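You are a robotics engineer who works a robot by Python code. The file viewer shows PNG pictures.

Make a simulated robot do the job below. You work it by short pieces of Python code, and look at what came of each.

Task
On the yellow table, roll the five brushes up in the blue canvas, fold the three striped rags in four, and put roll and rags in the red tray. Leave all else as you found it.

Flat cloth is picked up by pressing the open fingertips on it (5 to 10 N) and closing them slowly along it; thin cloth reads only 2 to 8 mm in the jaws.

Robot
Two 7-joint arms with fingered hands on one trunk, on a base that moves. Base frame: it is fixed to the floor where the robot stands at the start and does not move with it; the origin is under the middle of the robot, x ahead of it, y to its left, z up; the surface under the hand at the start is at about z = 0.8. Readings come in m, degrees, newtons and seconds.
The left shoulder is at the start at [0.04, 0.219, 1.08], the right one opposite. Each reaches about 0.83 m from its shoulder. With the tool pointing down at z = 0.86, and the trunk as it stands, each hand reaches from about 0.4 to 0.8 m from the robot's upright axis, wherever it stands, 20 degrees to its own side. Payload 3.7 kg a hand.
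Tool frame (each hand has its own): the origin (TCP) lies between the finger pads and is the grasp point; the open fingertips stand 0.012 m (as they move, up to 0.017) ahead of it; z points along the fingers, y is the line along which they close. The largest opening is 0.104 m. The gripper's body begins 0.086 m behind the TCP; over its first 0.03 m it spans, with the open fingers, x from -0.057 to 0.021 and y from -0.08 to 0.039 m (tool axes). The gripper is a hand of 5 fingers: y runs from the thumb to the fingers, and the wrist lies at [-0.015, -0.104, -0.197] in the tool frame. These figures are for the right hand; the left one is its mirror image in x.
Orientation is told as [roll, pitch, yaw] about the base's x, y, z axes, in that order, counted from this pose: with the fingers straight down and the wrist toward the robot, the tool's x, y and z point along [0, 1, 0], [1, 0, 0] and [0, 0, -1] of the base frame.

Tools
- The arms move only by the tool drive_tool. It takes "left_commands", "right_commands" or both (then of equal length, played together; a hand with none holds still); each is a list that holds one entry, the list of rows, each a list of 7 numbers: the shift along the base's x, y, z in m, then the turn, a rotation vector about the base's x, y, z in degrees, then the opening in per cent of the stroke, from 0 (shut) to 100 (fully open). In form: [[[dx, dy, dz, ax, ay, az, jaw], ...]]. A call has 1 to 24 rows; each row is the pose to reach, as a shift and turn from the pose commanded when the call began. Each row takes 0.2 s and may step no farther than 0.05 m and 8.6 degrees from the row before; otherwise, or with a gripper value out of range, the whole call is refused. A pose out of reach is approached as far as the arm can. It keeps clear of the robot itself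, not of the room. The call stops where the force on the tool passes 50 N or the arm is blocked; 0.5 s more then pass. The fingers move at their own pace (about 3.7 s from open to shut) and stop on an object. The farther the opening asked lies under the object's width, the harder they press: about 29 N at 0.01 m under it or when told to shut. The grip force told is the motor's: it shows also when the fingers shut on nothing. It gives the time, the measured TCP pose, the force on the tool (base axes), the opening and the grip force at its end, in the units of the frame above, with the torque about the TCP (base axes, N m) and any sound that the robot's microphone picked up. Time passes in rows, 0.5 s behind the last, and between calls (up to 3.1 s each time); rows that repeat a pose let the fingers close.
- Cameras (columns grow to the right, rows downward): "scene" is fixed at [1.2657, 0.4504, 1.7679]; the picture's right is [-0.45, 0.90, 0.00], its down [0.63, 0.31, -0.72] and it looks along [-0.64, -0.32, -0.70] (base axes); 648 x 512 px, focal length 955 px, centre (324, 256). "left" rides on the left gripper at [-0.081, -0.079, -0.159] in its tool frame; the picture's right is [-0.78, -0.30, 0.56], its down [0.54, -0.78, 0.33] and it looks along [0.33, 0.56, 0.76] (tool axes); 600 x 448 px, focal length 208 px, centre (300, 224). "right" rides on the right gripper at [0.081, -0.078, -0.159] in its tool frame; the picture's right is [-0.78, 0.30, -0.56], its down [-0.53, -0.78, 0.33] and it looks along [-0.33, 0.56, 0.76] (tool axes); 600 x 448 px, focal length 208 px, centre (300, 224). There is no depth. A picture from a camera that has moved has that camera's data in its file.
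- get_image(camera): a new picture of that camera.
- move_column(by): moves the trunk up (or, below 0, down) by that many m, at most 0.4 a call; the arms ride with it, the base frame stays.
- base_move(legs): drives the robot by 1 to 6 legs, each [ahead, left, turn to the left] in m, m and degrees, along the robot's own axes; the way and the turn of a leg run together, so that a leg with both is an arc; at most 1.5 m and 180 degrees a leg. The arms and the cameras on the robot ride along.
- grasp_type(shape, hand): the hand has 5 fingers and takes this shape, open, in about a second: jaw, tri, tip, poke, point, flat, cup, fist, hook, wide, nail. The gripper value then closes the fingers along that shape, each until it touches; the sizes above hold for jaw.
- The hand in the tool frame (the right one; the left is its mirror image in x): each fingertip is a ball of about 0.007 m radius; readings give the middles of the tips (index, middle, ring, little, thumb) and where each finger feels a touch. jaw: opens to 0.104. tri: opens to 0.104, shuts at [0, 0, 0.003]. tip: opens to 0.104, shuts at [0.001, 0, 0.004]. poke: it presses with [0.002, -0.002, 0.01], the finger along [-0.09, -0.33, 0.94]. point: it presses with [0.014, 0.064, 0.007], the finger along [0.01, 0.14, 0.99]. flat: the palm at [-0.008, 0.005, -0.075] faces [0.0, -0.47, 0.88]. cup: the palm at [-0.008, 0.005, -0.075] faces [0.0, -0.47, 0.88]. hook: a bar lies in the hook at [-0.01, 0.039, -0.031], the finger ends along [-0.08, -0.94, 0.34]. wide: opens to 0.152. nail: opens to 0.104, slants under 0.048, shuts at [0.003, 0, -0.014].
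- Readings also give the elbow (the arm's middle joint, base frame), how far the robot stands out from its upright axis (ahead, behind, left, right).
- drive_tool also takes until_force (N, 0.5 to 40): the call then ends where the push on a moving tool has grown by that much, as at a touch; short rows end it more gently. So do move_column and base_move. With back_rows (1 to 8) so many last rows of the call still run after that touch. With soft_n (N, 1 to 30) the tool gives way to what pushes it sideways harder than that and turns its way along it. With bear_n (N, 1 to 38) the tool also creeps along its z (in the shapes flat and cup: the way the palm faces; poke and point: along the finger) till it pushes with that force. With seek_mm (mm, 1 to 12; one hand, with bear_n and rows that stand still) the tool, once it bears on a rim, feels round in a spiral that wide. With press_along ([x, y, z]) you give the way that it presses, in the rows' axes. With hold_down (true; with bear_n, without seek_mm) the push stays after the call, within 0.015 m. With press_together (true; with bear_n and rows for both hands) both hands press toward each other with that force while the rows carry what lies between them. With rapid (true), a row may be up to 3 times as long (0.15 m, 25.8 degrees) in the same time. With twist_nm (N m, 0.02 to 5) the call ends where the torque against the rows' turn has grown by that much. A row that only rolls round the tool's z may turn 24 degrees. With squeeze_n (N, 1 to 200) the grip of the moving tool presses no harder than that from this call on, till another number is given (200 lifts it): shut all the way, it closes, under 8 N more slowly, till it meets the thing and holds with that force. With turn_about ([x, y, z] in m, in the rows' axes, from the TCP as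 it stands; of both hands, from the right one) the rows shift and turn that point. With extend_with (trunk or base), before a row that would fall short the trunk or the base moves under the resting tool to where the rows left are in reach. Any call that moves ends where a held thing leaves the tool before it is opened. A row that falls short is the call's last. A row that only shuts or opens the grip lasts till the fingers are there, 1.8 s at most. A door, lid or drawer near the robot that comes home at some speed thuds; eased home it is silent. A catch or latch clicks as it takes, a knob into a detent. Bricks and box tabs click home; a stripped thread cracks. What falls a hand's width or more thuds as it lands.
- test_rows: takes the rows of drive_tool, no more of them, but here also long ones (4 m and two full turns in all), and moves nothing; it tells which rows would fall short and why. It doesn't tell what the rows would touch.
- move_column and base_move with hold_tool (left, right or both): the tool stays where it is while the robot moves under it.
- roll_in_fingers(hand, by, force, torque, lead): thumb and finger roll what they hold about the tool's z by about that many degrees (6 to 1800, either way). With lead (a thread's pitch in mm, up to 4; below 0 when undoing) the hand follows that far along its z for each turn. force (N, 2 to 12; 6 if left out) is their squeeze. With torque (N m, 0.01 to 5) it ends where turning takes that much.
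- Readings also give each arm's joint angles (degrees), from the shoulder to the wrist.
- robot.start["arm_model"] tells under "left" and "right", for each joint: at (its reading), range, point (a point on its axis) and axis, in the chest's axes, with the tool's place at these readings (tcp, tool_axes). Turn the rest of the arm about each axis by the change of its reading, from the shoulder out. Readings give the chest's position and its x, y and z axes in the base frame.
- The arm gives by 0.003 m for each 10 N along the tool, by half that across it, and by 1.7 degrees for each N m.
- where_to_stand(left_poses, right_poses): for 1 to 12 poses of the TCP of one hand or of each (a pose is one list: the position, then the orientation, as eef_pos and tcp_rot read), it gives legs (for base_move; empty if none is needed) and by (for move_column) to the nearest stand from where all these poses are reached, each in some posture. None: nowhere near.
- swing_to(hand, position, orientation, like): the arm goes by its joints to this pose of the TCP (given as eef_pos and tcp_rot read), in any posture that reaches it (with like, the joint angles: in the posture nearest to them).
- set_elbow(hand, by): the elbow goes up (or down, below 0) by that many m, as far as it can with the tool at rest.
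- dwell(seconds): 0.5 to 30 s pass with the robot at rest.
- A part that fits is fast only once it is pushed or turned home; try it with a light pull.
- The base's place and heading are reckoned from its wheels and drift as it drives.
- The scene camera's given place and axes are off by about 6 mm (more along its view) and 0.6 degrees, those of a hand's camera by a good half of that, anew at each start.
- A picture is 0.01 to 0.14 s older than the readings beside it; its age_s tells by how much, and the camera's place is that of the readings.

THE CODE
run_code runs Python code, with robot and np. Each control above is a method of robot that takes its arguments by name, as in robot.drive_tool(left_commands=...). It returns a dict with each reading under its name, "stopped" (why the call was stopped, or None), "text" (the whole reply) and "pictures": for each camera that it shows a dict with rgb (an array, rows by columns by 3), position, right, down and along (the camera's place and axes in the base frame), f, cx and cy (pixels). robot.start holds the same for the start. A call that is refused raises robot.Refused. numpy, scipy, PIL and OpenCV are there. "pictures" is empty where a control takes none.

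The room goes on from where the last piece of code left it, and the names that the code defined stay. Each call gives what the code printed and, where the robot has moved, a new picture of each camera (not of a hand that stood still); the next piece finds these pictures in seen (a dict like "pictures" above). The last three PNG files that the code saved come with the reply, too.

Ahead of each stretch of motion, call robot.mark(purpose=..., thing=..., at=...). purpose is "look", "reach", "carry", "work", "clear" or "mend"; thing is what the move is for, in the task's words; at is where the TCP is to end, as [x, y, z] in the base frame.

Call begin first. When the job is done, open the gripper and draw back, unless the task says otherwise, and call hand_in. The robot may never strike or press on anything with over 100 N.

Request:
begin()

```text
The code runs in /workdir/runs/start0.
t: 0.0
left_eef_pos: [0.4306, 0.2403, 1.0239]
left_tcp_rot: [-0.1, 0.4, 0.3]
left_contact_force: [0.0, 0.0, 0.0]
left_ft_torque: [0.0, 0.0, 0.0]
left_width: 0.1037
left_grip_force: 0.0
left_shape: jaw
left_fingertips: [[-0.0056, 0.0583, 0.003], [0.0105, 0.059, 0.0043], [0.0286, 0.0607, -0.0002], [0.0427, 0.0569, -0.0193], [-0.0001, -0.0591, 0.0016]]
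left_joint angles: [82.0, 58.1, -48.4, 124.3, 72.4, -103.4, 56.0]
left_elbow: [0.22, 0.481, 1.0679]
right_eef_pos: [0.5611, -0.1818, 0.9715]
right_tcp_rot: [0.3, -0.3, -0.2]
right_contact_force: [0.0, 0.0, 0.0]
right_ft_torque: [0.0, 0.0, 0.0]
right_width: 0.1037
right_grip_force: 0.0
right_shape: jaw
right_fingertips: [[0.0062, 0.0578, 0.0024], [-0.011, 0.0588, 0.0039], [-0.0285, 0.0585, -0.0003], [-0.0432, 0.0569, -0.0189], [0.0, -0.0595, 0.0023]]
right_joint angles: [77.0, 38.5, -54.8, 99.9, -126.8, 94.5, -131.9]
right_elbow: [0.294, -0.4039, 1.0328]
trunk travel left (down, up): [-0.317, 0.154]
robot x, y, heading: [-0.003, 0.0003, 0.2]
stands out: [0.64, 0.39, 0.56, 0.48]
chest position: [0.0021, 0.0005, 1.0791]
chest axes: [[1.0, 0.0, -0.0019], [0.0, 1.0, -0.0004], [0.0019, 0.0004, 1.0]]
at 0 s; pictures: scene, right, left
```

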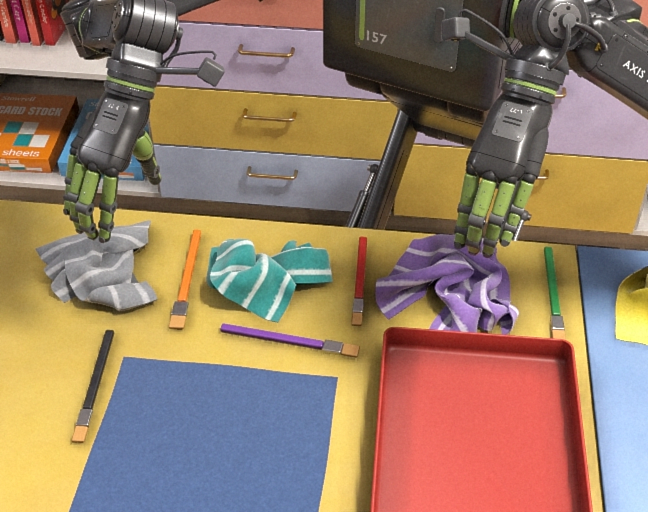

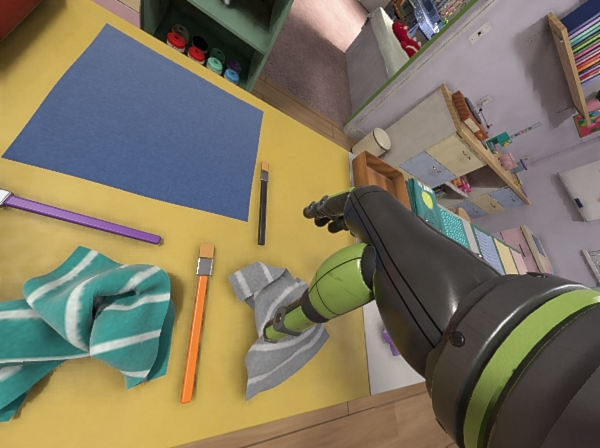

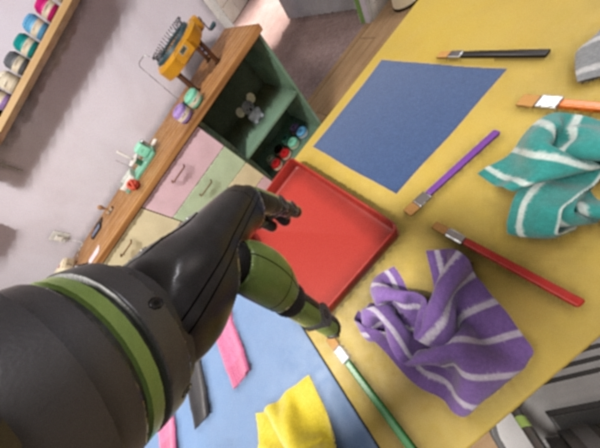

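```python
import numpy as np, cv2, json
from PIL import Image
print(robot.start.keys())
for k,v in robot.start.items():
    if k not in('pictures','text'): print(k, v)
P=robot.start['pictures']
for k,p in P.items():
    print(k,{a:(b if a!='rgb' else b.shape) for a,b in p.items()})
def save(p,name,s=2,box=None):
    im=p['rgb']
    if box: im=im[box[1]:box[3],box[0]:box[2]]
    Image.fromarray(im).resize((int(im.shape[1]*s),int(im.shape[0]*s)),Image.LANCZOS).save(name)
save(P['scene'],'s.png',2.4); save(P['left'],'l.png',2.4); save(P['right'],'r.png',2.4)
```

```text
dict_keys(['stopped', 'text', 't', 'left_eef_pos', 'left_tcp_rot', 'left_contact_force', 'left_ft_torque', 'left_width', 'left_grip_force', 'left_shape', 'left_fingertips', 'left_joint angles', 'left_elbow', 'right_eef_pos', 'right_tcp_rot', 'right_contact_force', 'right_ft_torque', 'right_width', 'right_grip_force', 'right_shape', 'right_fingertips', 'right_joint angles', 'right_elbow', 'trunk travel left (down, up)', 'robot x, y, heading', 'stands out', 'chest position', 'chest axes', 'pictures', 'arm_model'])
stopped None
t 0.0
left_eef_pos [0.4306, 0.2403, 1.0239]
left_tcp_rot [-0.1, 0.4, 0.3]
left_contact_force [0.0, 0.0, 0.0]
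left_ft_torque [0.0, 0.0, 0.0]
left_width 0.1037
left_grip_force 0.0
left_shape jaw
left_fingertips [[-0.0056, 0.0583, 0.003], [0.0105, 0.059, 0.0043], [0.0286, 0.0607, -0.0002], [0.0427, 0.0569, -0.0193], [-0.0001, -0.0591, 0.0016]]
left_joint angles [82.0, 58.1, -48.4, 124.3, 72.4, -103.4, 56.0]
left_elbow [0.22, 0.481, 1.0679]
right_eef_pos [0.5611, -0.1818, 0.9715]
right_tcp_rot [0.3, -0.3, -0.2]
right_contact_force [0.0, 0.0, 0.0]
right_ft_torque [0.0, 0.0, 0.0]
right_width 0.1037
right_grip_force 0.0
right_shape jaw
right_fingertips [[0.0062, 0.0578, 0.0024], [-0.011, 0.0588, 0.0039], [-0.0285, 0.0585, -0.0003], [-0.0432, 0.0569, -0.0189], [0.0, -0.0595, 0.0023]]
right_joint angles [77.0, 38.5, -54.8, 99.9, -126.8, 94.5, -131.9]
right_elbow [0.294, -0.4039, 1.0328]
trunk travel left (down, up) [-0.317, 0.154]
robot x, y, heading [-0.003, 0.0003, 0.2]
stands out [0.64, 0.39, 0.56, 0.48]
chest position [0.0021, 0.0005, 1.0791]
chest axes [[1.0, 0.0, -0.0019], [0.0, 1.0, -0.0004], [0.0019, 0.0004, 1.0]]
arm_model {'left': {'at': [81.99, 58.13, -48.37, 124.32, 72.39, -103.41, 56.0], 'range': [[-66.0, 170.0], [-23.0, 147.0], [-147.0, 147.0], [2.0, 144.0], [-164.0, 164.0], [-115.0, 115.0], [-172.0, 172.0]], 'point': [[0.038, 0.1502, 0.0007], [0.038, 0.2187, 0.0008], [0.0878, 0.2995, -0.0061], [0.2183, 0.4802, -0.0107], [0.2632, 0.4143, 0.0425], [0.3229, 0.2541, 0.1444], [0.3559, 0.2542, 0.1004]], 'axis': [[0.0, -1.0, -0.0004], [0.1375, -0.0004, 0.9905], [-0.5229, -0.8493, 0.0722], [0.456, -0.3503, -0.8181], [-0.3, 0.805, -0.5119], [-0.6606, -0.5624, -0.4973], [-0.5999, -0.0028, 0.8001]], 'slides': [False, False, False, False, False, False, False], 'tcp': [0.4269, 0.2395, -0.0531], 'tool_axes': [[-0.0048, 1.0, -0.0001], [1.0, 0.0048, -0.0024], [-0.0024, -0.0001, -1.0]]},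 'right': {'at': [77.05, 38.51, -54.76, 99.94, -126.76, 94.52, -131.9], 'range': [[-66.0, 170.0], [-23.0, 147.0], [-147.0, 147.0], [2.0, 144.0], [-164.0, 164.0], [-115.0, 115.0], [-172.0, 172.0]], 'point': [[0.038, -0.1511, 0.0006], [0.038, -0.2196, 0.0006], [0.1106, -0.2789, -0.016], [0.2925, -0.4043, -0.0457], [0.3549, -0.3453, -0.0033], [0.4511, -0.1986, 0.0909], [0.4846, -0.1985, 0.0473]], 'axis': [[0.0, -1.0, -0.0004], [-0.2224, 0.0004, -0.975], [0.7629, -0.6226, -0.1743], [-0.1687, -0.4518, 0.876], [0.4831, 0.7368, 0.473], [-0.5875, 0.6733, -0.4489], [0.6092, 0.0028, -0.793]], 'slides': [False, False, False, False, False, False, False], 'tcp': [0.5574, -0.1828, -0.1053], 'tool_axes': [[0.0042, 1.0, 0.0067], [0.9999, -0.0043, 0.0092], [0.0093, 0.0067, -0.9999]]}}
scene {'position': array([1.2657, 0.4504, 1.7679]), 'right': array([-0.446,  0.895,  0.   ]), 'down': array([ 0.6251,  0.3115, -0.7157]), 'along': array([-0.6406, -0.3192, -0.6984]), 'f': 955.4, 'cx': 324.0, 'cy': 256.0, 'age_s': 0.022, 'rgb': (512, 648, 3)}
right {'position': array([ 0.4816, -0.1015,  1.1306]), 'right': array([ 0.289 , -0.7806,  0.5541]), 'down': array([-0.7782, -0.5287, -0.339 ]), 'along': array([ 0.5576, -0.3332, -0.7603]), 'f': 207.8, 'cx': 300.0, 'cy': 224.0, 'age_s': 0.025, 'rgb': (448, 600, 3)}
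left {'position': array([0.3537, 0.1588, 1.1833]), 'right': array([-0.2974, -0.778 , -0.5534]), 'down': array([-0.7808,  0.5317, -0.328 ]), 'along': array([ 0.5494,  0.3346, -0.7656]), 'f': 207.8, 'cx': 300.0, 'cy': 224.0, 'age_s': 0.026, 'rgb': (448, 600, 3)}
at 0 s; pictures: s.png, l.png, r.png
```

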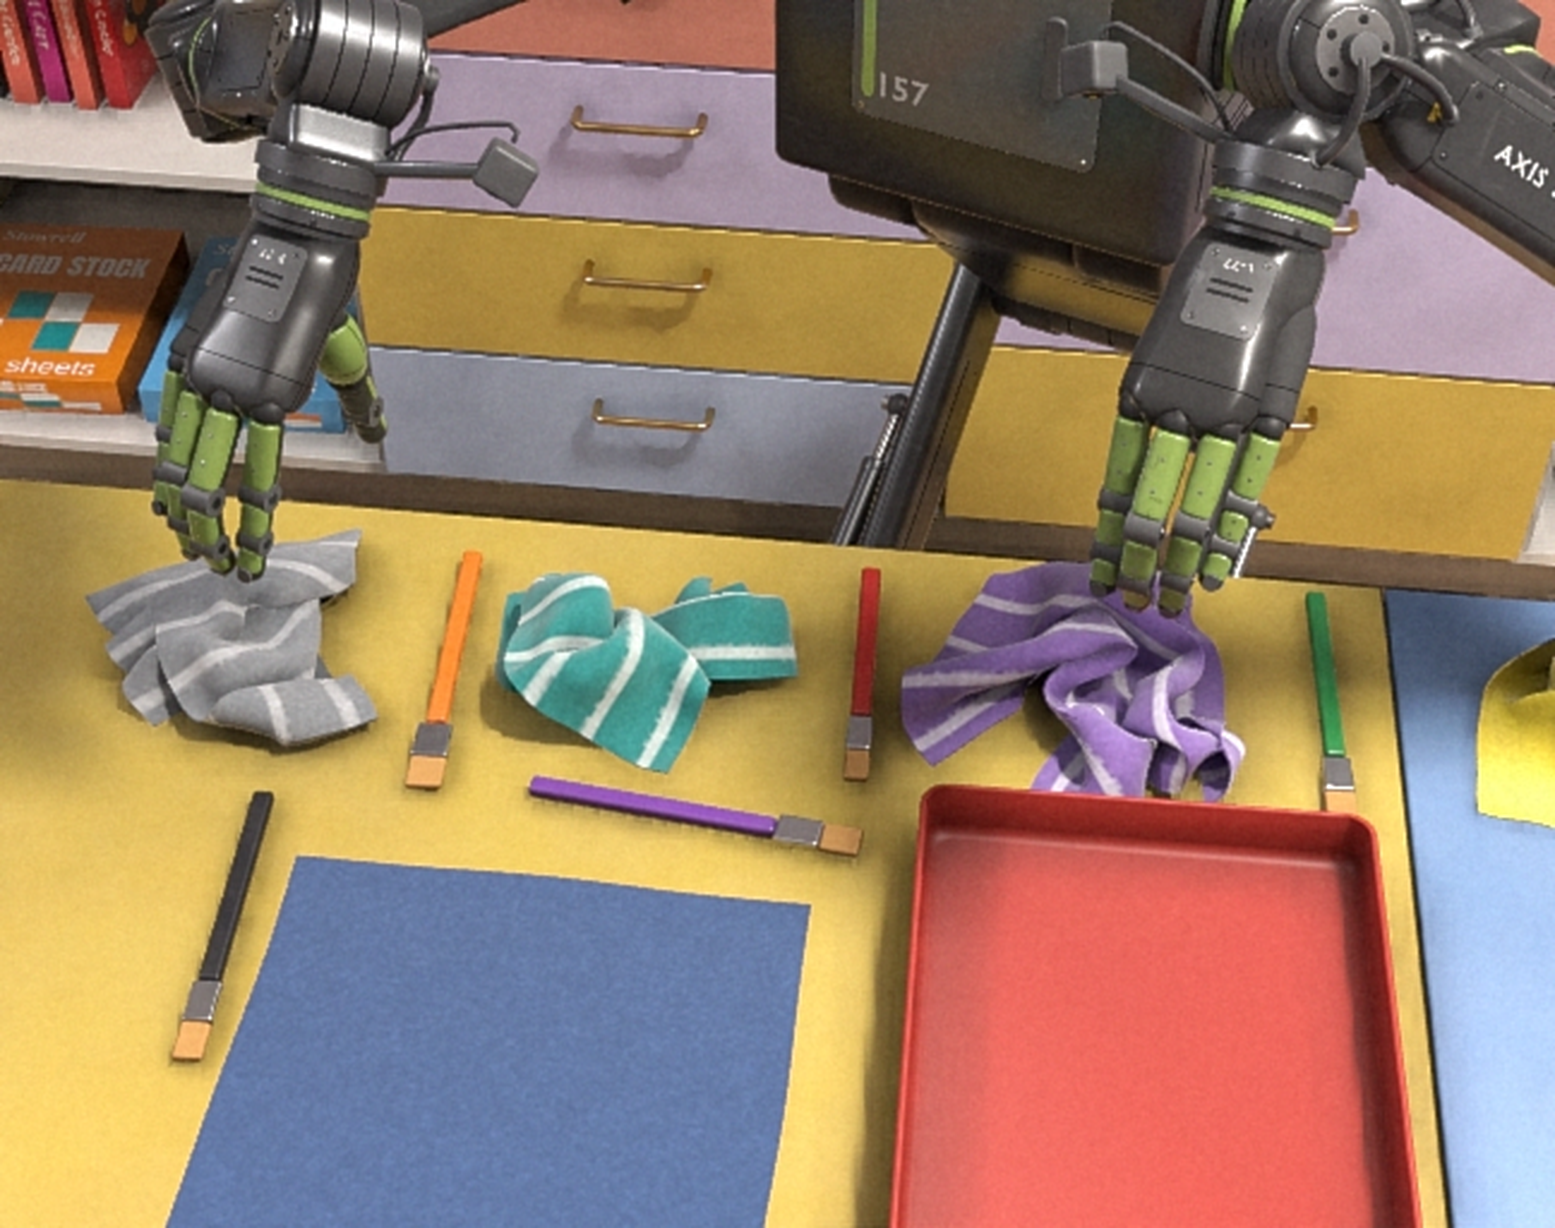

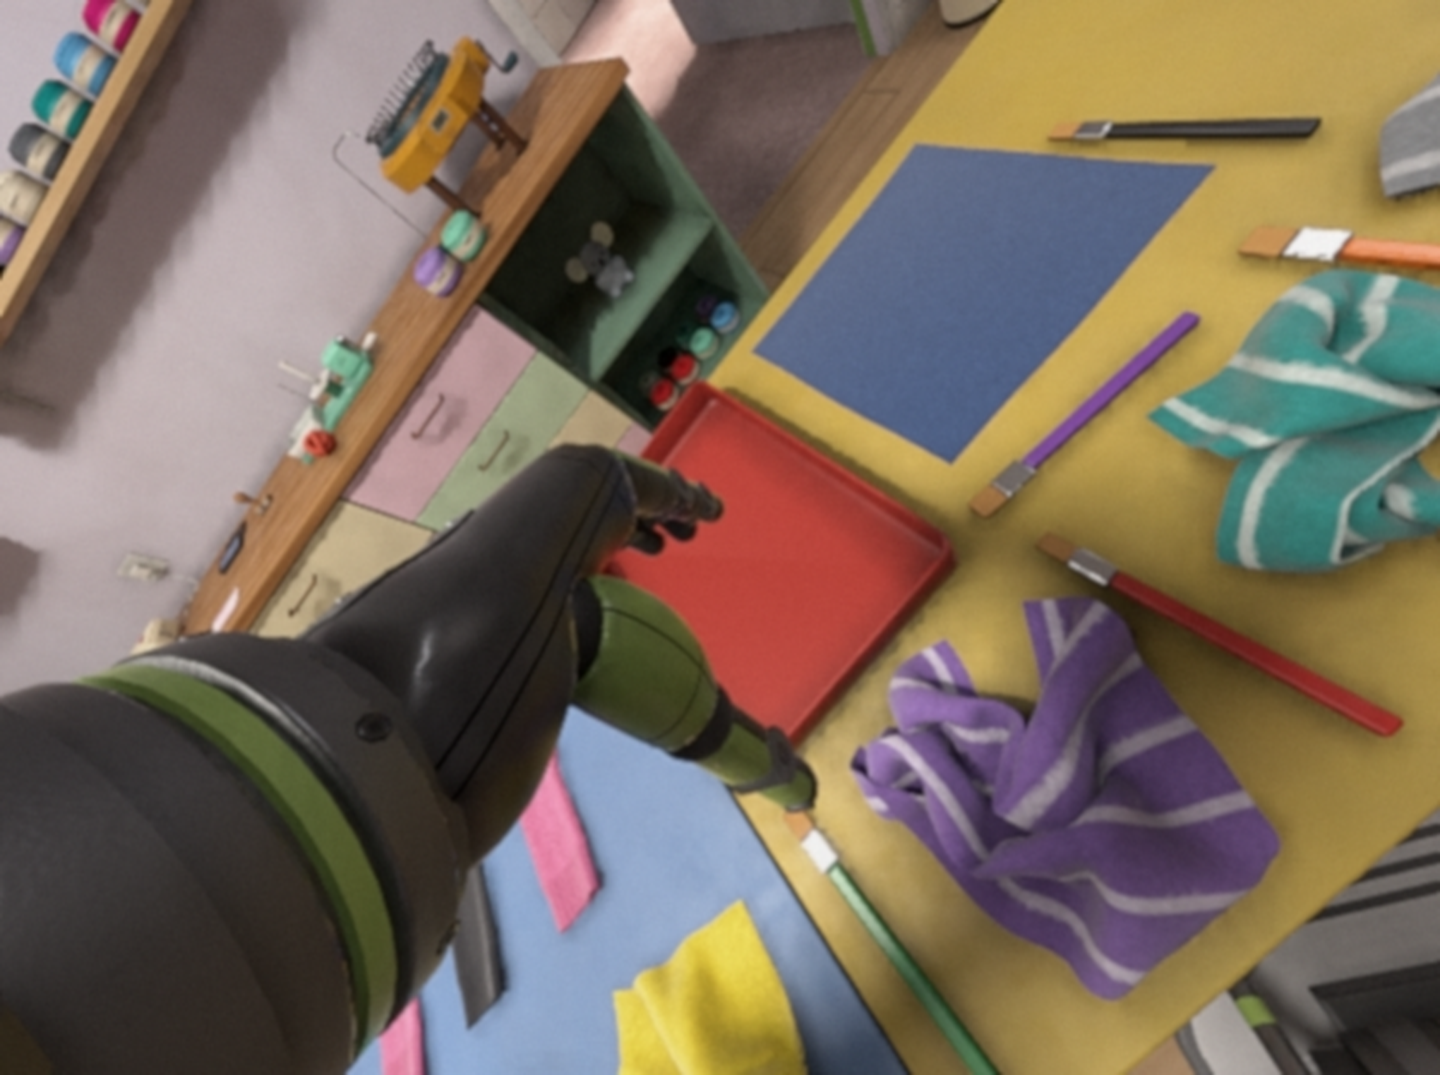

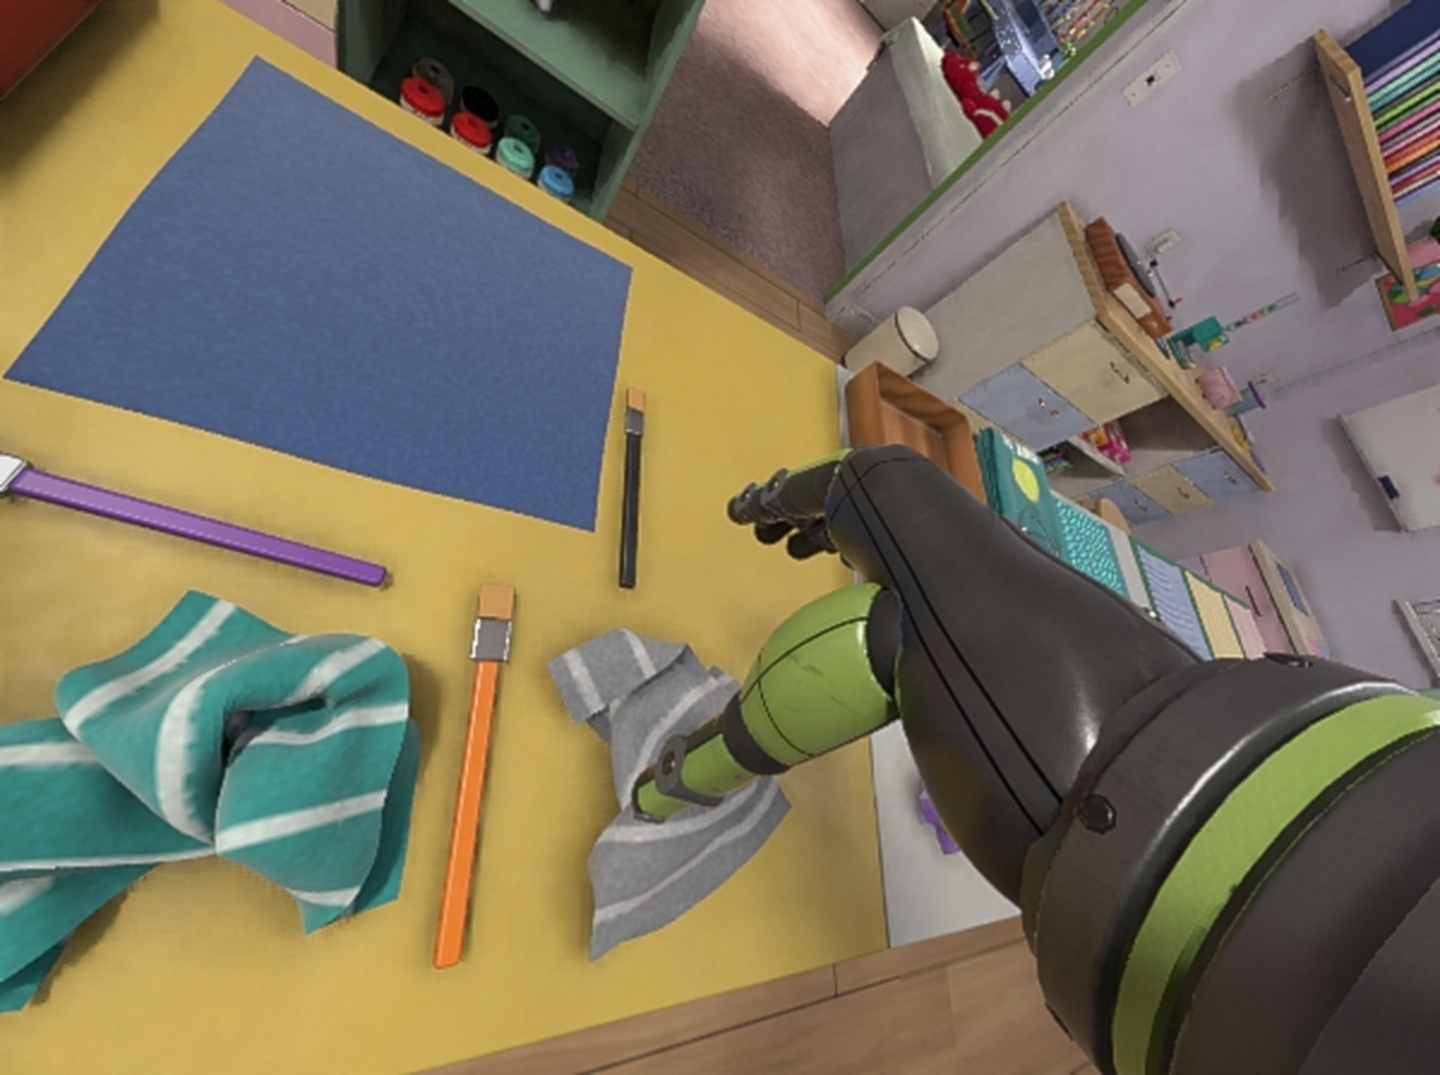

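```python
def ray(p,u,v):
    d=np.array(p['along'])+np.array(p['right'])*(u-p['cx'])/p['f']+np.array(p['down'])*(v-p['cy'])/p['f']
    return np.array(p['position']),d/np.linalg.norm(d)
def onz(p,u,v,z):
    o,d=ray(p,u,v); return o+d*(z-o[2])/d[2]
def proj(p,X):
    X=np.asarray(X,float)-np.array(p['position'])
    zz=X@np.array(p['along'])
    return np.stack([p['cx']+p['f']*(X@np.array(p['right']))/zz,p['cy']+p['f']*(X@np.array(p['down']))/zz],-1)
def tri(obs):
    A=np.zeros((3,3));b=np.zeros(3)
    for p,u,v in obs:
        o,d=ray(p,u,v);M=np.eye(3)-np.outer(d,d);A+=M;b+=M@o
    X=np.linalg.solve(A,b)
    res=[np.linalg.norm(np.cross(X-ray(p,u,v)[0],ray(p,u,v)[1])) for p,u,v in obs]
    return X.round(4),np.round(res,4)
S,L,R=P['scene'],P['left'],P['right']
def u(p,a,b,s=2.4): return (p,a/s-0.5+0.5/s,b/s-0.5+0.5/s)
def u(p,a,b,s=2.4): return (p,a/s,b/s)
print('canvas near right',tri([u(S,297,856),u(L,1216,166),u(R,595,531)]))
print('canvas near left',tri([u(S,811,905),u(L,952,463),u(R,3,377)]))
print('canvas far right',tri([u(L,916,144),u(R,632,268)]))
print('canvas far left',tri([u(L,752,351),u(R,256,56)]))
print('black end',tri([u(S,263,793),u(L,1320,124),u(R,627,586)]))
print('purple end',tri([u(S,531,785),u(L,1194,317),u(R,386,575)]))
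print('orange end',tri([u(S,472,552),u(R,446,966)]))
print('red end',tri([u(S,871,570),u(L,1398,726)]))
print('tray corner',tri([u(S,925,792),u(L,953,553)]))
def ortho(p,z,x0,x1,y0,y1,res=0.001,grid=0.05,name=None):
    # picture: up = +x, left = +y
    H=int(round((x1-x0)/res));W=int(round((y1-y0)/res))
    xs=x1-(np.arange(H)+.5)*res; ys=y1-(np.arange(W)+.5)*res
    X=np.stack([np.repeat(xs[:,None],W,1),np.repeat(ys[None],H,0),np.full((H,W),z)],-1)
    uv=proj(p,X).astype(np.float32)
    dep=(X-np.array(p['position']))@np.array(p['along'])
    uv[dep<0.01]=-10
    im=cv2.remap(np.ascontiguousarray(p['rgb']),uv[...,0]-0.5,uv[...,1]-0.5,cv2.INTER_CUBIC)
    if grid:
        ov=im.copy()
        for x in np.arange(np.ceil(x0/grid)*grid,x1,grid):
            r=int((x1-x)/res); cv2.line(ov,(0,r),(W,r),(255,255,255),1)
        for y in np.arange(np.ceil(y0/grid)*grid,y1,grid):
            c=int((y1-y)/res); cv2.line(ov,(c,0),(c,H),(255,255,255),1)
        im=cv2.addWeighted(ov,0.3,im,0.7,0)
        for x in np.arange(np.ceil(x0/grid)*grid,x1,grid):
            r=int((x1-x)/res); cv2.putText(im,'%.2f'%x,(2,r-2),0,0.45,(0,0,0),3);cv2.putText(im,'%.2f'%x,(2,r-2),0,0.45,(255,255,255),1)
        for y in np.arange(np.ceil(y0/grid)*grid,y1,grid):
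            c=int((y1-y)/res); cv2.putText(im,'%.2f'%y,(c-18,H-4),0,0.45,(0,0,0),3);cv2.putText(im,'%.2f'%y,(c-18,H-4),0,0.45,(255,255,255),1)
    if name: Image.fromarray(im).save(name)
    return im
for n,p in zip('slr',(S,L,R)): ortho(p,0.8,0.2,1.05,-0.75,0.65,0.001,name='o%s.png'%n)
```

```text
canvas near right (array([ 0.6619, -0.1476,  0.7943]), array([0.0024, 0.004 , 0.0058]))
canvas near left (array([0.5675, 0.1191, 0.7959]), array([0.0031, 0.0046, 0.0047]))
canvas far right (array([ 0.9387, -0.057 ,  0.7886]), array([0.0076, 0.0076]))
canvas far left (array([0.8348, 0.2091, 0.7973]), array([0.0084, 0.0084]))
black end (array([ 0.6351, -0.1877,  0.7997]), array([0.0018, 0.0031, 0.0043]))
purple end (array([ 0.5636, -0.057 ,  0.7983]), array([0.0027, 0.0039, 0.0058]))
orange end (array([ 0.4155, -0.1869,  0.8023]), array([0.0016, 0.0016]))
red end (array([0.3187, 0.0402, 0.802 ]), array([0.0026, 0.0026]))
tray corner (array([0.4881, 0.1537, 0.824 ]), array([0.0008, 0.0008]))
at 0 s; pictures: os.png, ol.png, or.png
```

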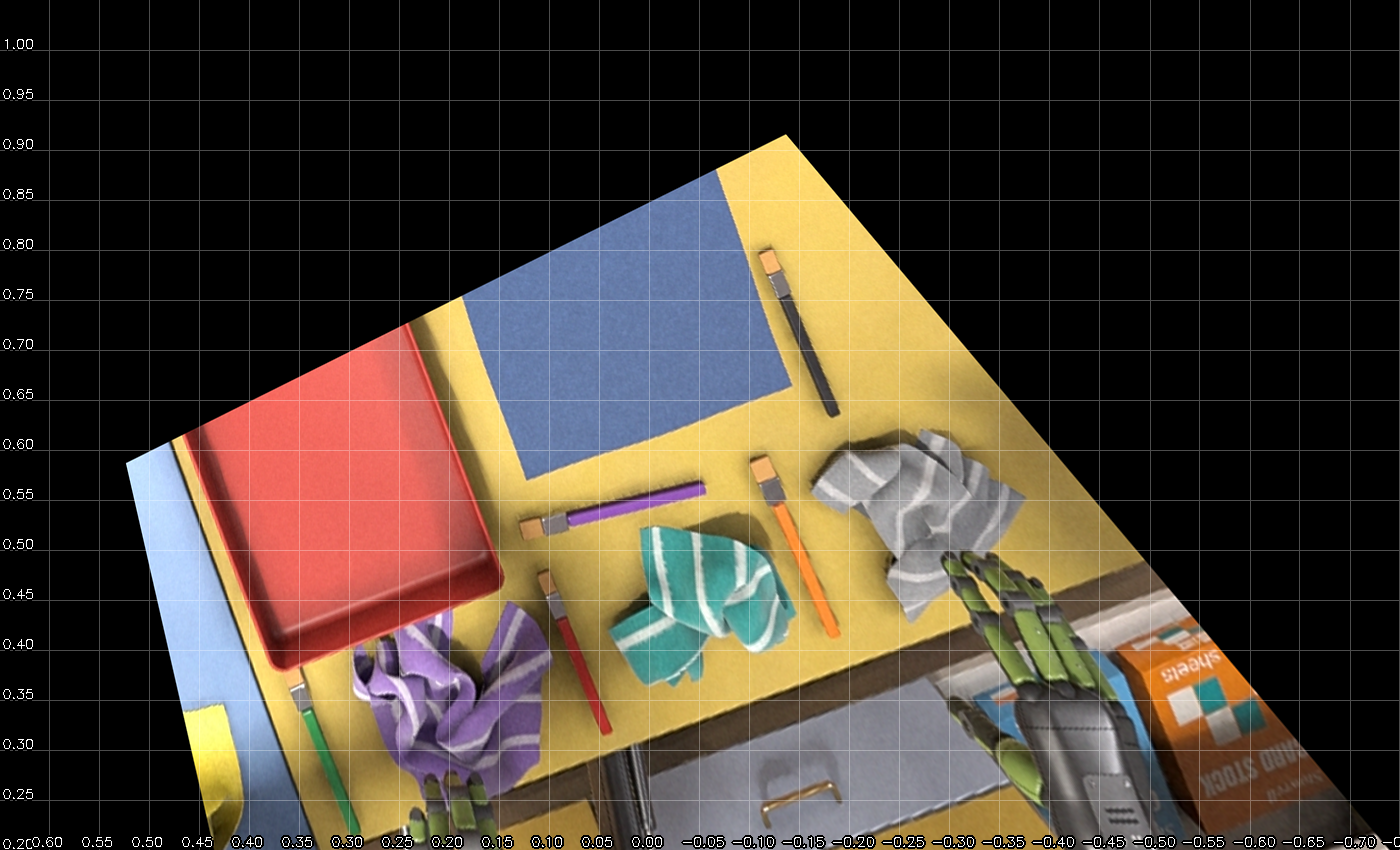

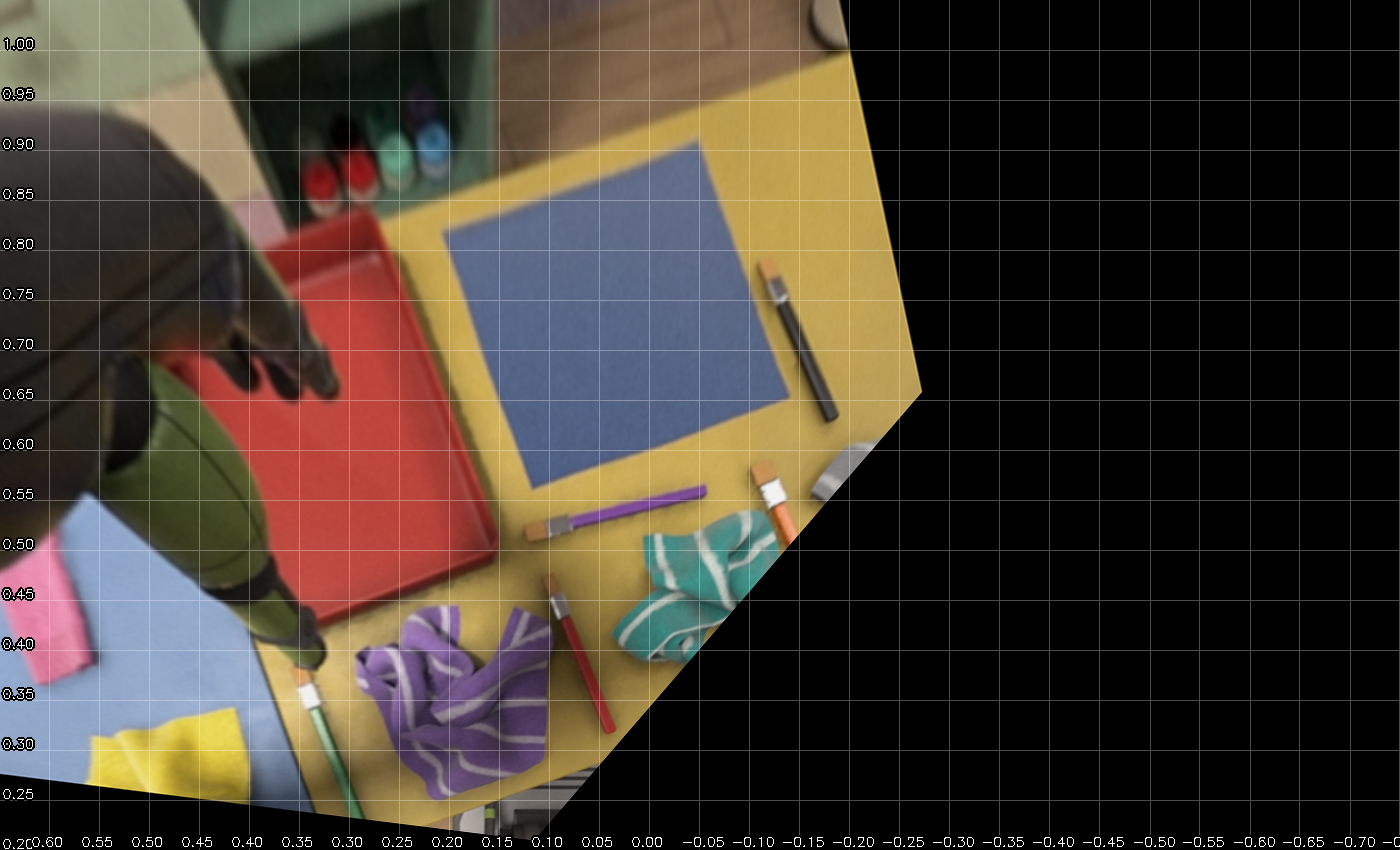

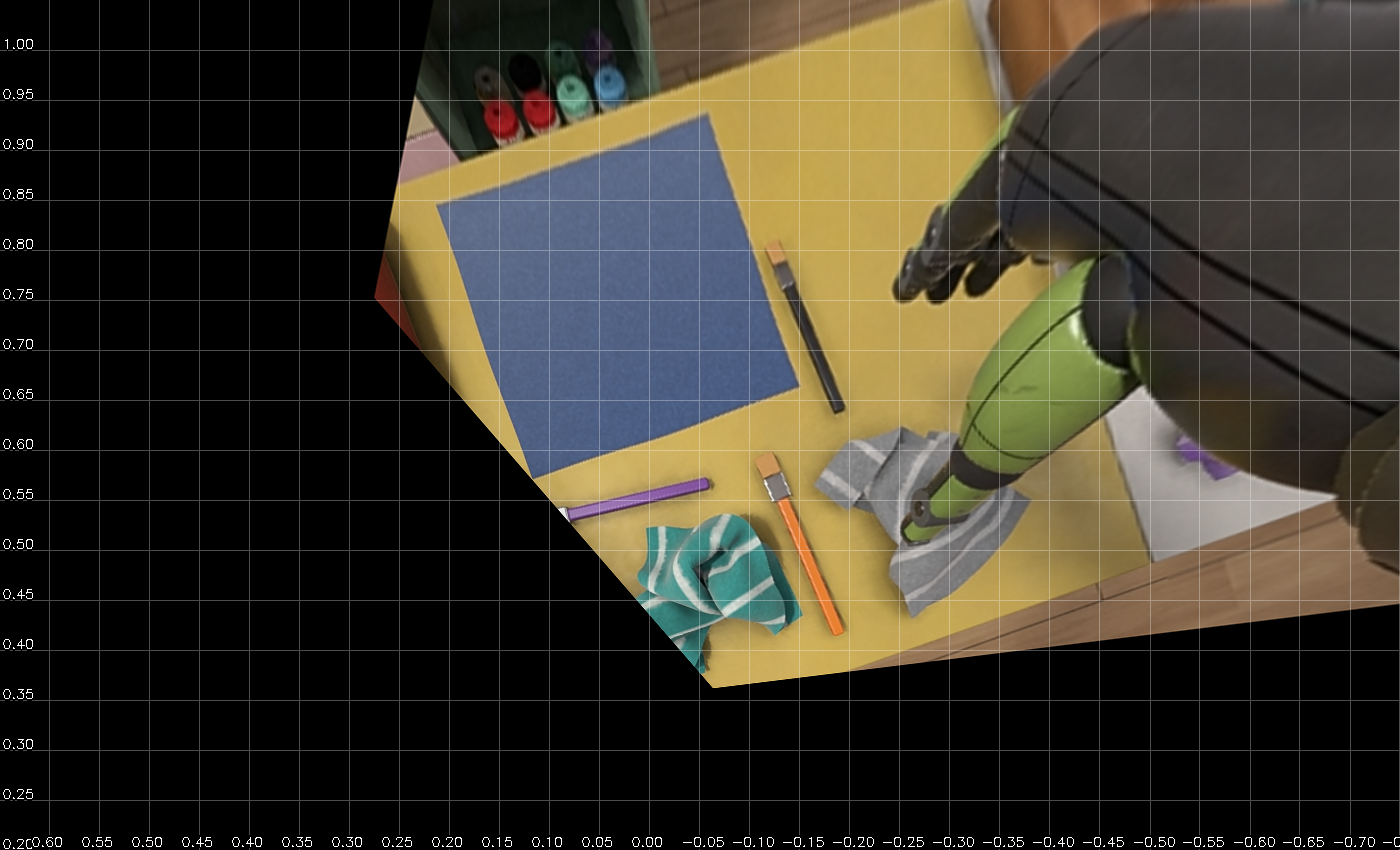

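```python
import time
from scipy.spatial.transform import Rotation as Rot
save(L,'a.png',6,(440,330,600,448))
save(S,'b.png',5,(280,0,560,260))
TH=np.radians(19.3)
def W(u_,v_,z=0.8): return np.array([u_*np.cos(TH)-v_*np.sin(TH),u_*np.sin(TH)+v_*np.cos(TH),z])
def UV(X): return np.array([X[0]*np.cos(TH)+X[1]*np.sin(TH),-X[0]*np.sin(TH)+X[1]*np.cos(TH)])
t0=time.time()
print(robot.where_to_stand(left_poses=[[0.30,0.32,0.81,0,0,-70],[0.40,0.075,0.81,0,0,-68],[0.666,0.005,0.81,0,0,19]],
   right_poses=[[0.72,-0.15,0.81,0,0,114],[0.5,-0.15,0.81,0,0,114],[0.666,0.005,0.81,0,0,19]]))
print(time.time()-t0)
print([m for m in dir(robot) if not m.startswith('_')])
```

```text
{'stopped': None, 'text': 'legs: [[0.225, -0.075, 0.0], [0.0, 0.0, 15.0]]\nby: 0.1', 'legs': [[0.225, -0.075, 0.0], [0.0, 0.0, 15.0]], 'by': 0.1, 'pictures': {}}
0.14788198471069336
['Refused', 'start']
at 0 s; pictures: scene, a.png, b.png
```

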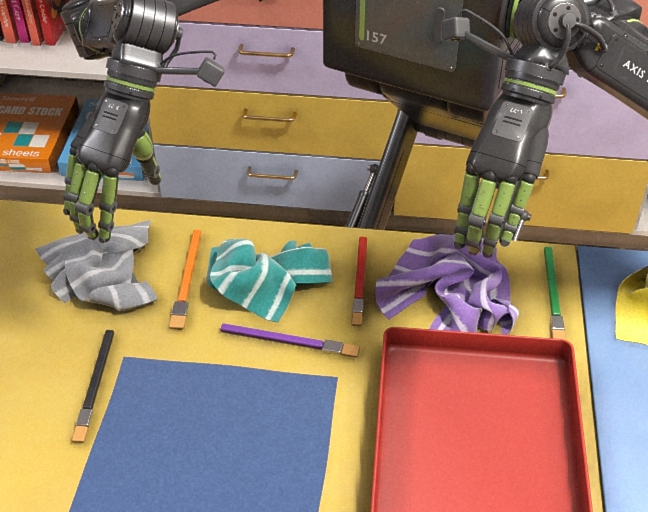

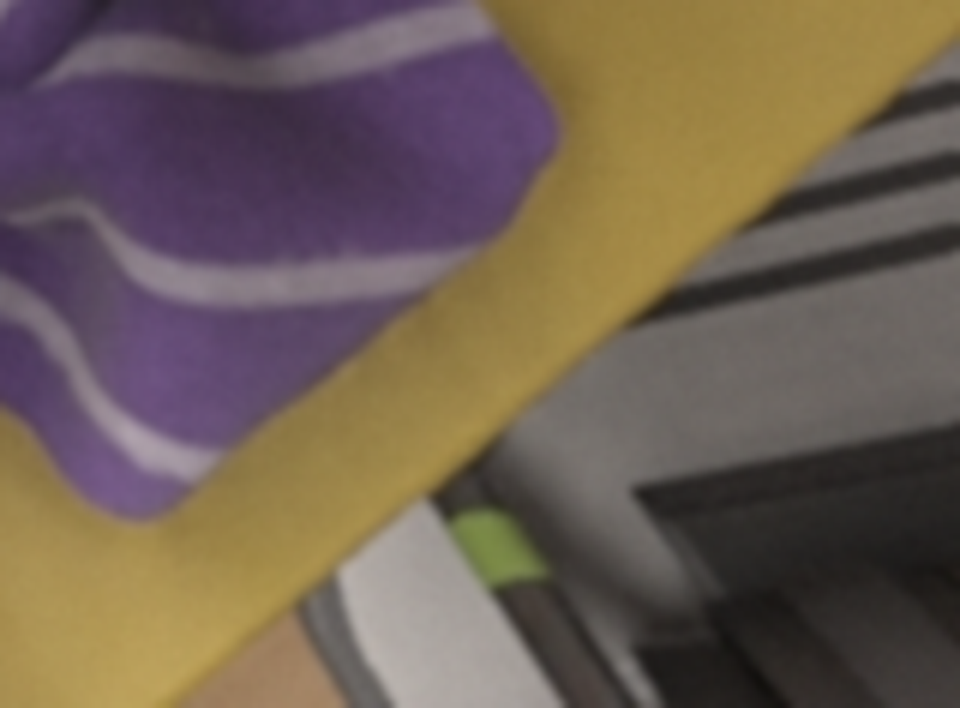

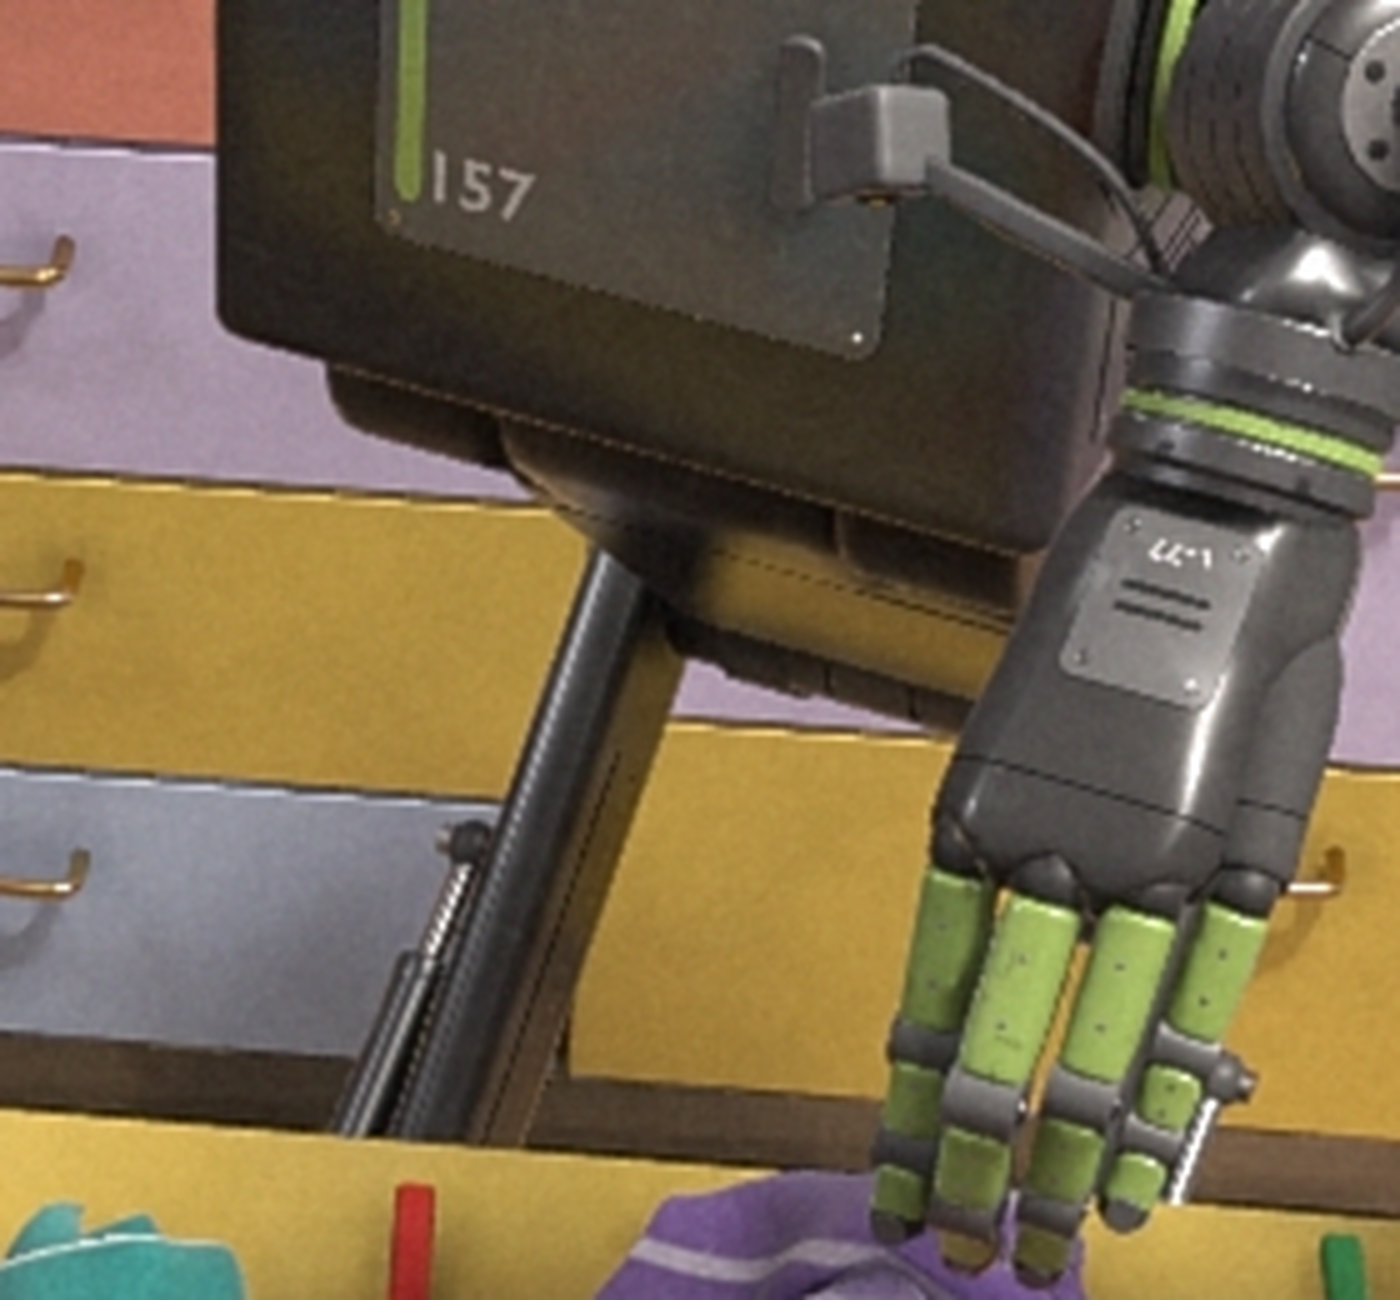

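```python
from scipy.optimize import least_squares
AM=robot.start['arm_model']
R0=np.array([[0,1,0],[1,0,0],[0,0,-1.]]).T
def RM(rpy): return Rot.from_euler('xyz',rpy,degrees=True).as_matrix()@R0
def RPY(M): return Rot.from_matrix(M@R0.T).as_euler('xyz',degrees=True)
def rod(a,t):
    K=np.array([[0,-a[2],a[1]],[a[2],0,-a[0]],[-a[1],a[0],0]]);return np.eye(3)+np.sin(t)*K+(1-np.cos(t))*K@K
_M={h:dict(at=np.array(AM[h]['at']),rg=np.array(AM[h]['range']),pt=np.array(AM[h]['point']),ax=np.array(AM[h]['axis'])/np.linalg.norm(AM[h]['axis'],axis=1)[:,None],tcp=np.array(AM[h]['tcp']),TA=np.array(AM[h]['tool_axes']).T) for h in AM}
def fk(h,q):
    m=_M[h];Rr=np.eye(3);t=np.zeros(3);pts=[];axs=[]
    for i in range(7):
        pts.append(Rr@m['pt'][i]+t);axs.append(Rr@m['ax'][i])
        Ri=rod(m['ax'][i],np.radians(q[i]-m['at'][i]));ti=m['pt'][i]-Ri@m['pt'][i]
        t=Rr@ti+t;Rr=Rr@Ri
    return Rr@m['tcp']+t,Rr@m['TA'],np.array(pts),np.array(axs)
def ik(h,p,M,q0=None,it=150):
    m=_M[h];q=np.array(m['at'] if q0 is None else q0,float);lo,hi=m['rg'][:,0]+3,m['rg'][:,1]-3
    for k in range(it):
        x,Rm,pts,axs=fk(h,q)
        e=np.r_[p-x,0.3*Rot.from_matrix(M@Rm.T).as_rotvec()]
        if np.linalg.norm(e)<3e-4 and k>25: break
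        J=np.vstack([np.cross(axs,x-pts).T,0.3*axs.T])
        mid=(lo+hi)/2;s=(q-mid)/((hi-lo)/2)
        w=np.ones(7)
        for _ in range(3):
            Jw=J*w;Ji=Jw.T@np.linalg.inv(Jw@Jw.T+1e-4*np.eye(6))
            dq=Ji@e
            if k<it-40: dq=dq+w*((np.eye(7)-Ji@Jw)@(-0.15*s**7))
            blk=((q<=lo)&(dq<0))|((q>=hi)&(dq>0))
            if not blk.any():break
            w[blk]=0
        dq=np.degrees(dq*w);n=np.abs(dq).max()
        if n>12:dq*=12/n
        q=np.clip(q+dq,lo,hi)
    x,Rm,pts,_=fk(h,q)
    err=np.linalg.norm(np.r_[p-x,0.3*Rot.from_matrix(M@Rm.T).as_rotvec()])
    return q,err,pts[3]
def chk(h,u_,v_,z,rpy,stand,ch):
    p=np.array([u_-stand[0],v_-stand[1],z-ch]);q,e,el=ik(h,p,RM(rpy))
    return ('ok ' if e<0.003 else 'NO ')+'%.3f '%e+str(q.round(0).astype(int))+' el '+str((el+[0,0,ch]).round(2))
T=[('green','left',0.389,0.203,[0,0,-90]),('red','left',0.402,-0.061,[0,0,-87]),('orange','right',0.422,-0.307,[0,0,95]),('black','right',0.63,-0.379,[0,0,95]),
('purple','right',0.52,-0.15,[0,0,-7]),('purple','left',0.52,-0.15,[0,0,-7]),('lay','left',0.65,-0.215,[0,0,0]),('lay','right',0.65,-0.215,[0,0,0]),
('roll-40','right',0.62,-0.3,[0,-40,0]),('roll+45','right',0.62,-0.3,[0,45,0]),('roll+45n','right',0.52,-0.3,[0,45,0]),('tray','left',0.685,0.03,[0,0,-90]),('tray2','left',0.685,0.17,[0,0,-90]),('tray3','left',0.78,0.12,[0,0,0]),('rag','right',0.41,-0.44,[0,0,0]),('rag','left',0.39,0.06,[0,0,0])]
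for stand,ch in [((0.08,-0.19),1.08),((0.08,-0.19),1.2),((0.12,-0.19),1.2)]:
    print(stand,ch)
    for n,h,a,b,r in T: print('  ',n,h,chk(h,a,b,0.81,r,stand,ch))
```

```text
(0.08, -0.19) 1.08
   green left ok 0.000 [ 50  93 -66 104 127 -70 -90] el [0.04 0.54 1.09]
   red left ok 0.000 [ 50  59 -60 128  88 -64 -27] el [0.18 0.48 0.98]
   orange right NO 0.064 [ 118   37 -144  132 -114   14 -169] el [ 0.27 -0.4   1.19]
   black right NO 0.165 [ 110   37 -144  106 -124    4 -169] el [ 0.29 -0.4   1.15]
   purple right ok 0.000 [  89    9 -103  106 -130   89  -71] el [ 0.35 -0.25  1.07]
   purple left ok 0.000 [ 70  30 -83 119  37 -89  79] el [0.31 0.36 0.99]
   lay left ok 0.000 [ 73  10 -79  81  37 -81  70] el [0.34 0.26 0.99]
   lay right ok 0.000 [  82   19  -93   87 -133   73 -104] el [ 0.34 -0.3   1.04]
   roll-40 right NO 0.048 [ 107    8 -144  114 -161   85  -38] el [ 0.34 -0.25  1.16]
   roll+45 right ok 0.000 [  82   12  -85   45  -94   94 -147] el [ 0.35 -0.27  1.04]
   roll+45n right ok 0.000 [  82   29  -88   84  -90   92 -125] el [ 0.32 -0.35  1.04]
   tray left ok 0.000 [ 74  24 -59  33  99 -88 -85] el [0.33 0.33 1.01]
   tray2 left NO 0.023 [  78   29  -54   17   93  -97 -104] el [0.32 0.36 1.03]
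   tray3 left ok 0.000 [ 71  31 -60  49  56 -57  15] el [0.31 0.37 1.  ]
   rag right NO 0.032 [  66   78  -84  141 -140   68 -108] el [ 0.11 -0.53  1.05]
   rag left NO 0.047 [ 111   77 -135  141   40  -59   79] el [0.12 0.52 1.1 ]
(0.08, -0.19) 1.2
   green left ok 0.000 [  39   84  -71   95  125  -58 -101] el [0.08 0.53 1.16]
   red left ok 0.000 [ 41  56 -71 117  78 -50 -37] el [0.17 0.47 1.06]
   orange right NO 0.042 [  97   36 -144  118 -129    8 -169] el [ 0.3  -0.4   1.22]
   black right NO 0.084 [  68   13 -144    5 -161  -82 -120] el [ 0.32 -0.28  1.07]
   purple right ok 0.000 [  76    6 -112   96 -144   81  -67] el [ 0.34 -0.23  1.12]
   purple left ok 0.000 [ 50  28 -82 109  18 -79  75] el [0.26 0.35 1.02]
   lay left ok 0.000 [ 59   7 -80  70  25 -69  70] el [0.31 0.24 1.04]
   lay right ok 0.000 [  73   15 -101   77 -142   61  -98] el [ 0.33 -0.28  1.1 ]
   roll-40 right NO 0.082 [  89    3 -144   96 -161   85  -39] el [ 0.36 -0.22  1.18]
   roll+45 right ok 0.000 [  71    4  -81   28 -102   84 -157] el [ 0.34 -0.22  1.1 ]
   roll+45n right ok 0.000 [  66   25  -85   75 -103   85 -130] el [ 0.31 -0.34  1.08]
   tray left NO 0.011 [  67   16  -55   17   95  -80 -100] el [0.33 0.29 1.09]
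   tray2 left NO 0.044 [  66   29  -54   18   96  -86 -110] el [0.3  0.36 1.1 ]
   tray3 left ok 0.000 [ 64  23 -61  30  59 -41   6] el [0.31 0.33 1.08]
   rag right NO 0.021 [ -20   40   -6  134 -161   72 -148] el [-0.02 -0.42  0.96]
   rag left ok 0.000 [ 26  73 -74 137   5 -64  83] el [0.09 0.52 1.11]
(0.12, -0.19) 1.2
   green left ok 0.000 [  43   90  -81  101  128  -53 -105] el [0.06 0.54 1.19]
   red left ok 0.000 [ 38  60 -72 125  72 -48 -32] el [0.15 0.48 1.07]
   orange right NO 0.028 [  96   39 -144  123 -131   11 -169] el [ 0.29 -0.41  1.21]
   black right NO 0.092 [  87   31 -144   67 -161  -40 -135] el [ 0.31 -0.37  1.17]
   purple right ok 0.000 [  77    5 -115  103 -144   85  -60] el [ 0.35 -0.23  1.12]
   purple left ok 0.000 [ 48  29 -84 116  15 -84  79] el [0.25 0.36 1.01]
   lay left ok 0.000 [ 58  10 -82  81  23 -75  75] el [0.31 0.26 1.03]
   lay right ok 0.000 [  72   18 -102   87 -146   66  -92] el [ 0.33 -0.3   1.1 ]
   roll-40 right NO 0.083 [  89    2 -144  103 -161   93  -36] el [ 0.36 -0.22  1.18]
   roll+45 right ok 0.000 [  69   15  -84   53 -102   84 -143] el [ 0.33 -0.28  1.09]
   roll+45n right ok 0.000 [  65   30  -86   86 -105   85 -123] el [ 0.3  -0.36  1.08]
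   tray left ok 0.000 [ 60  28 -59  41  99 -77 -89] el [0.29 0.35 1.07]
   tray2 left NO 0.013 [  69   25  -53    5   95  -89 -118] el [0.32 0.34 1.11]
   tray3 left ok 0.000 [ 58  34 -64  54  52 -45  22] el [0.27 0.38 1.07]
   rag right NO 0.019 [ -30   21    7  139 -161   72 -169] el [-0.09 -0.34  0.93]
   rag left NO 0.006 [ 23  76 -79 141  -3 -64  89] el [0.08 0.52 1.12]
at 0 s; pictures: none, as the robot has not moved
```

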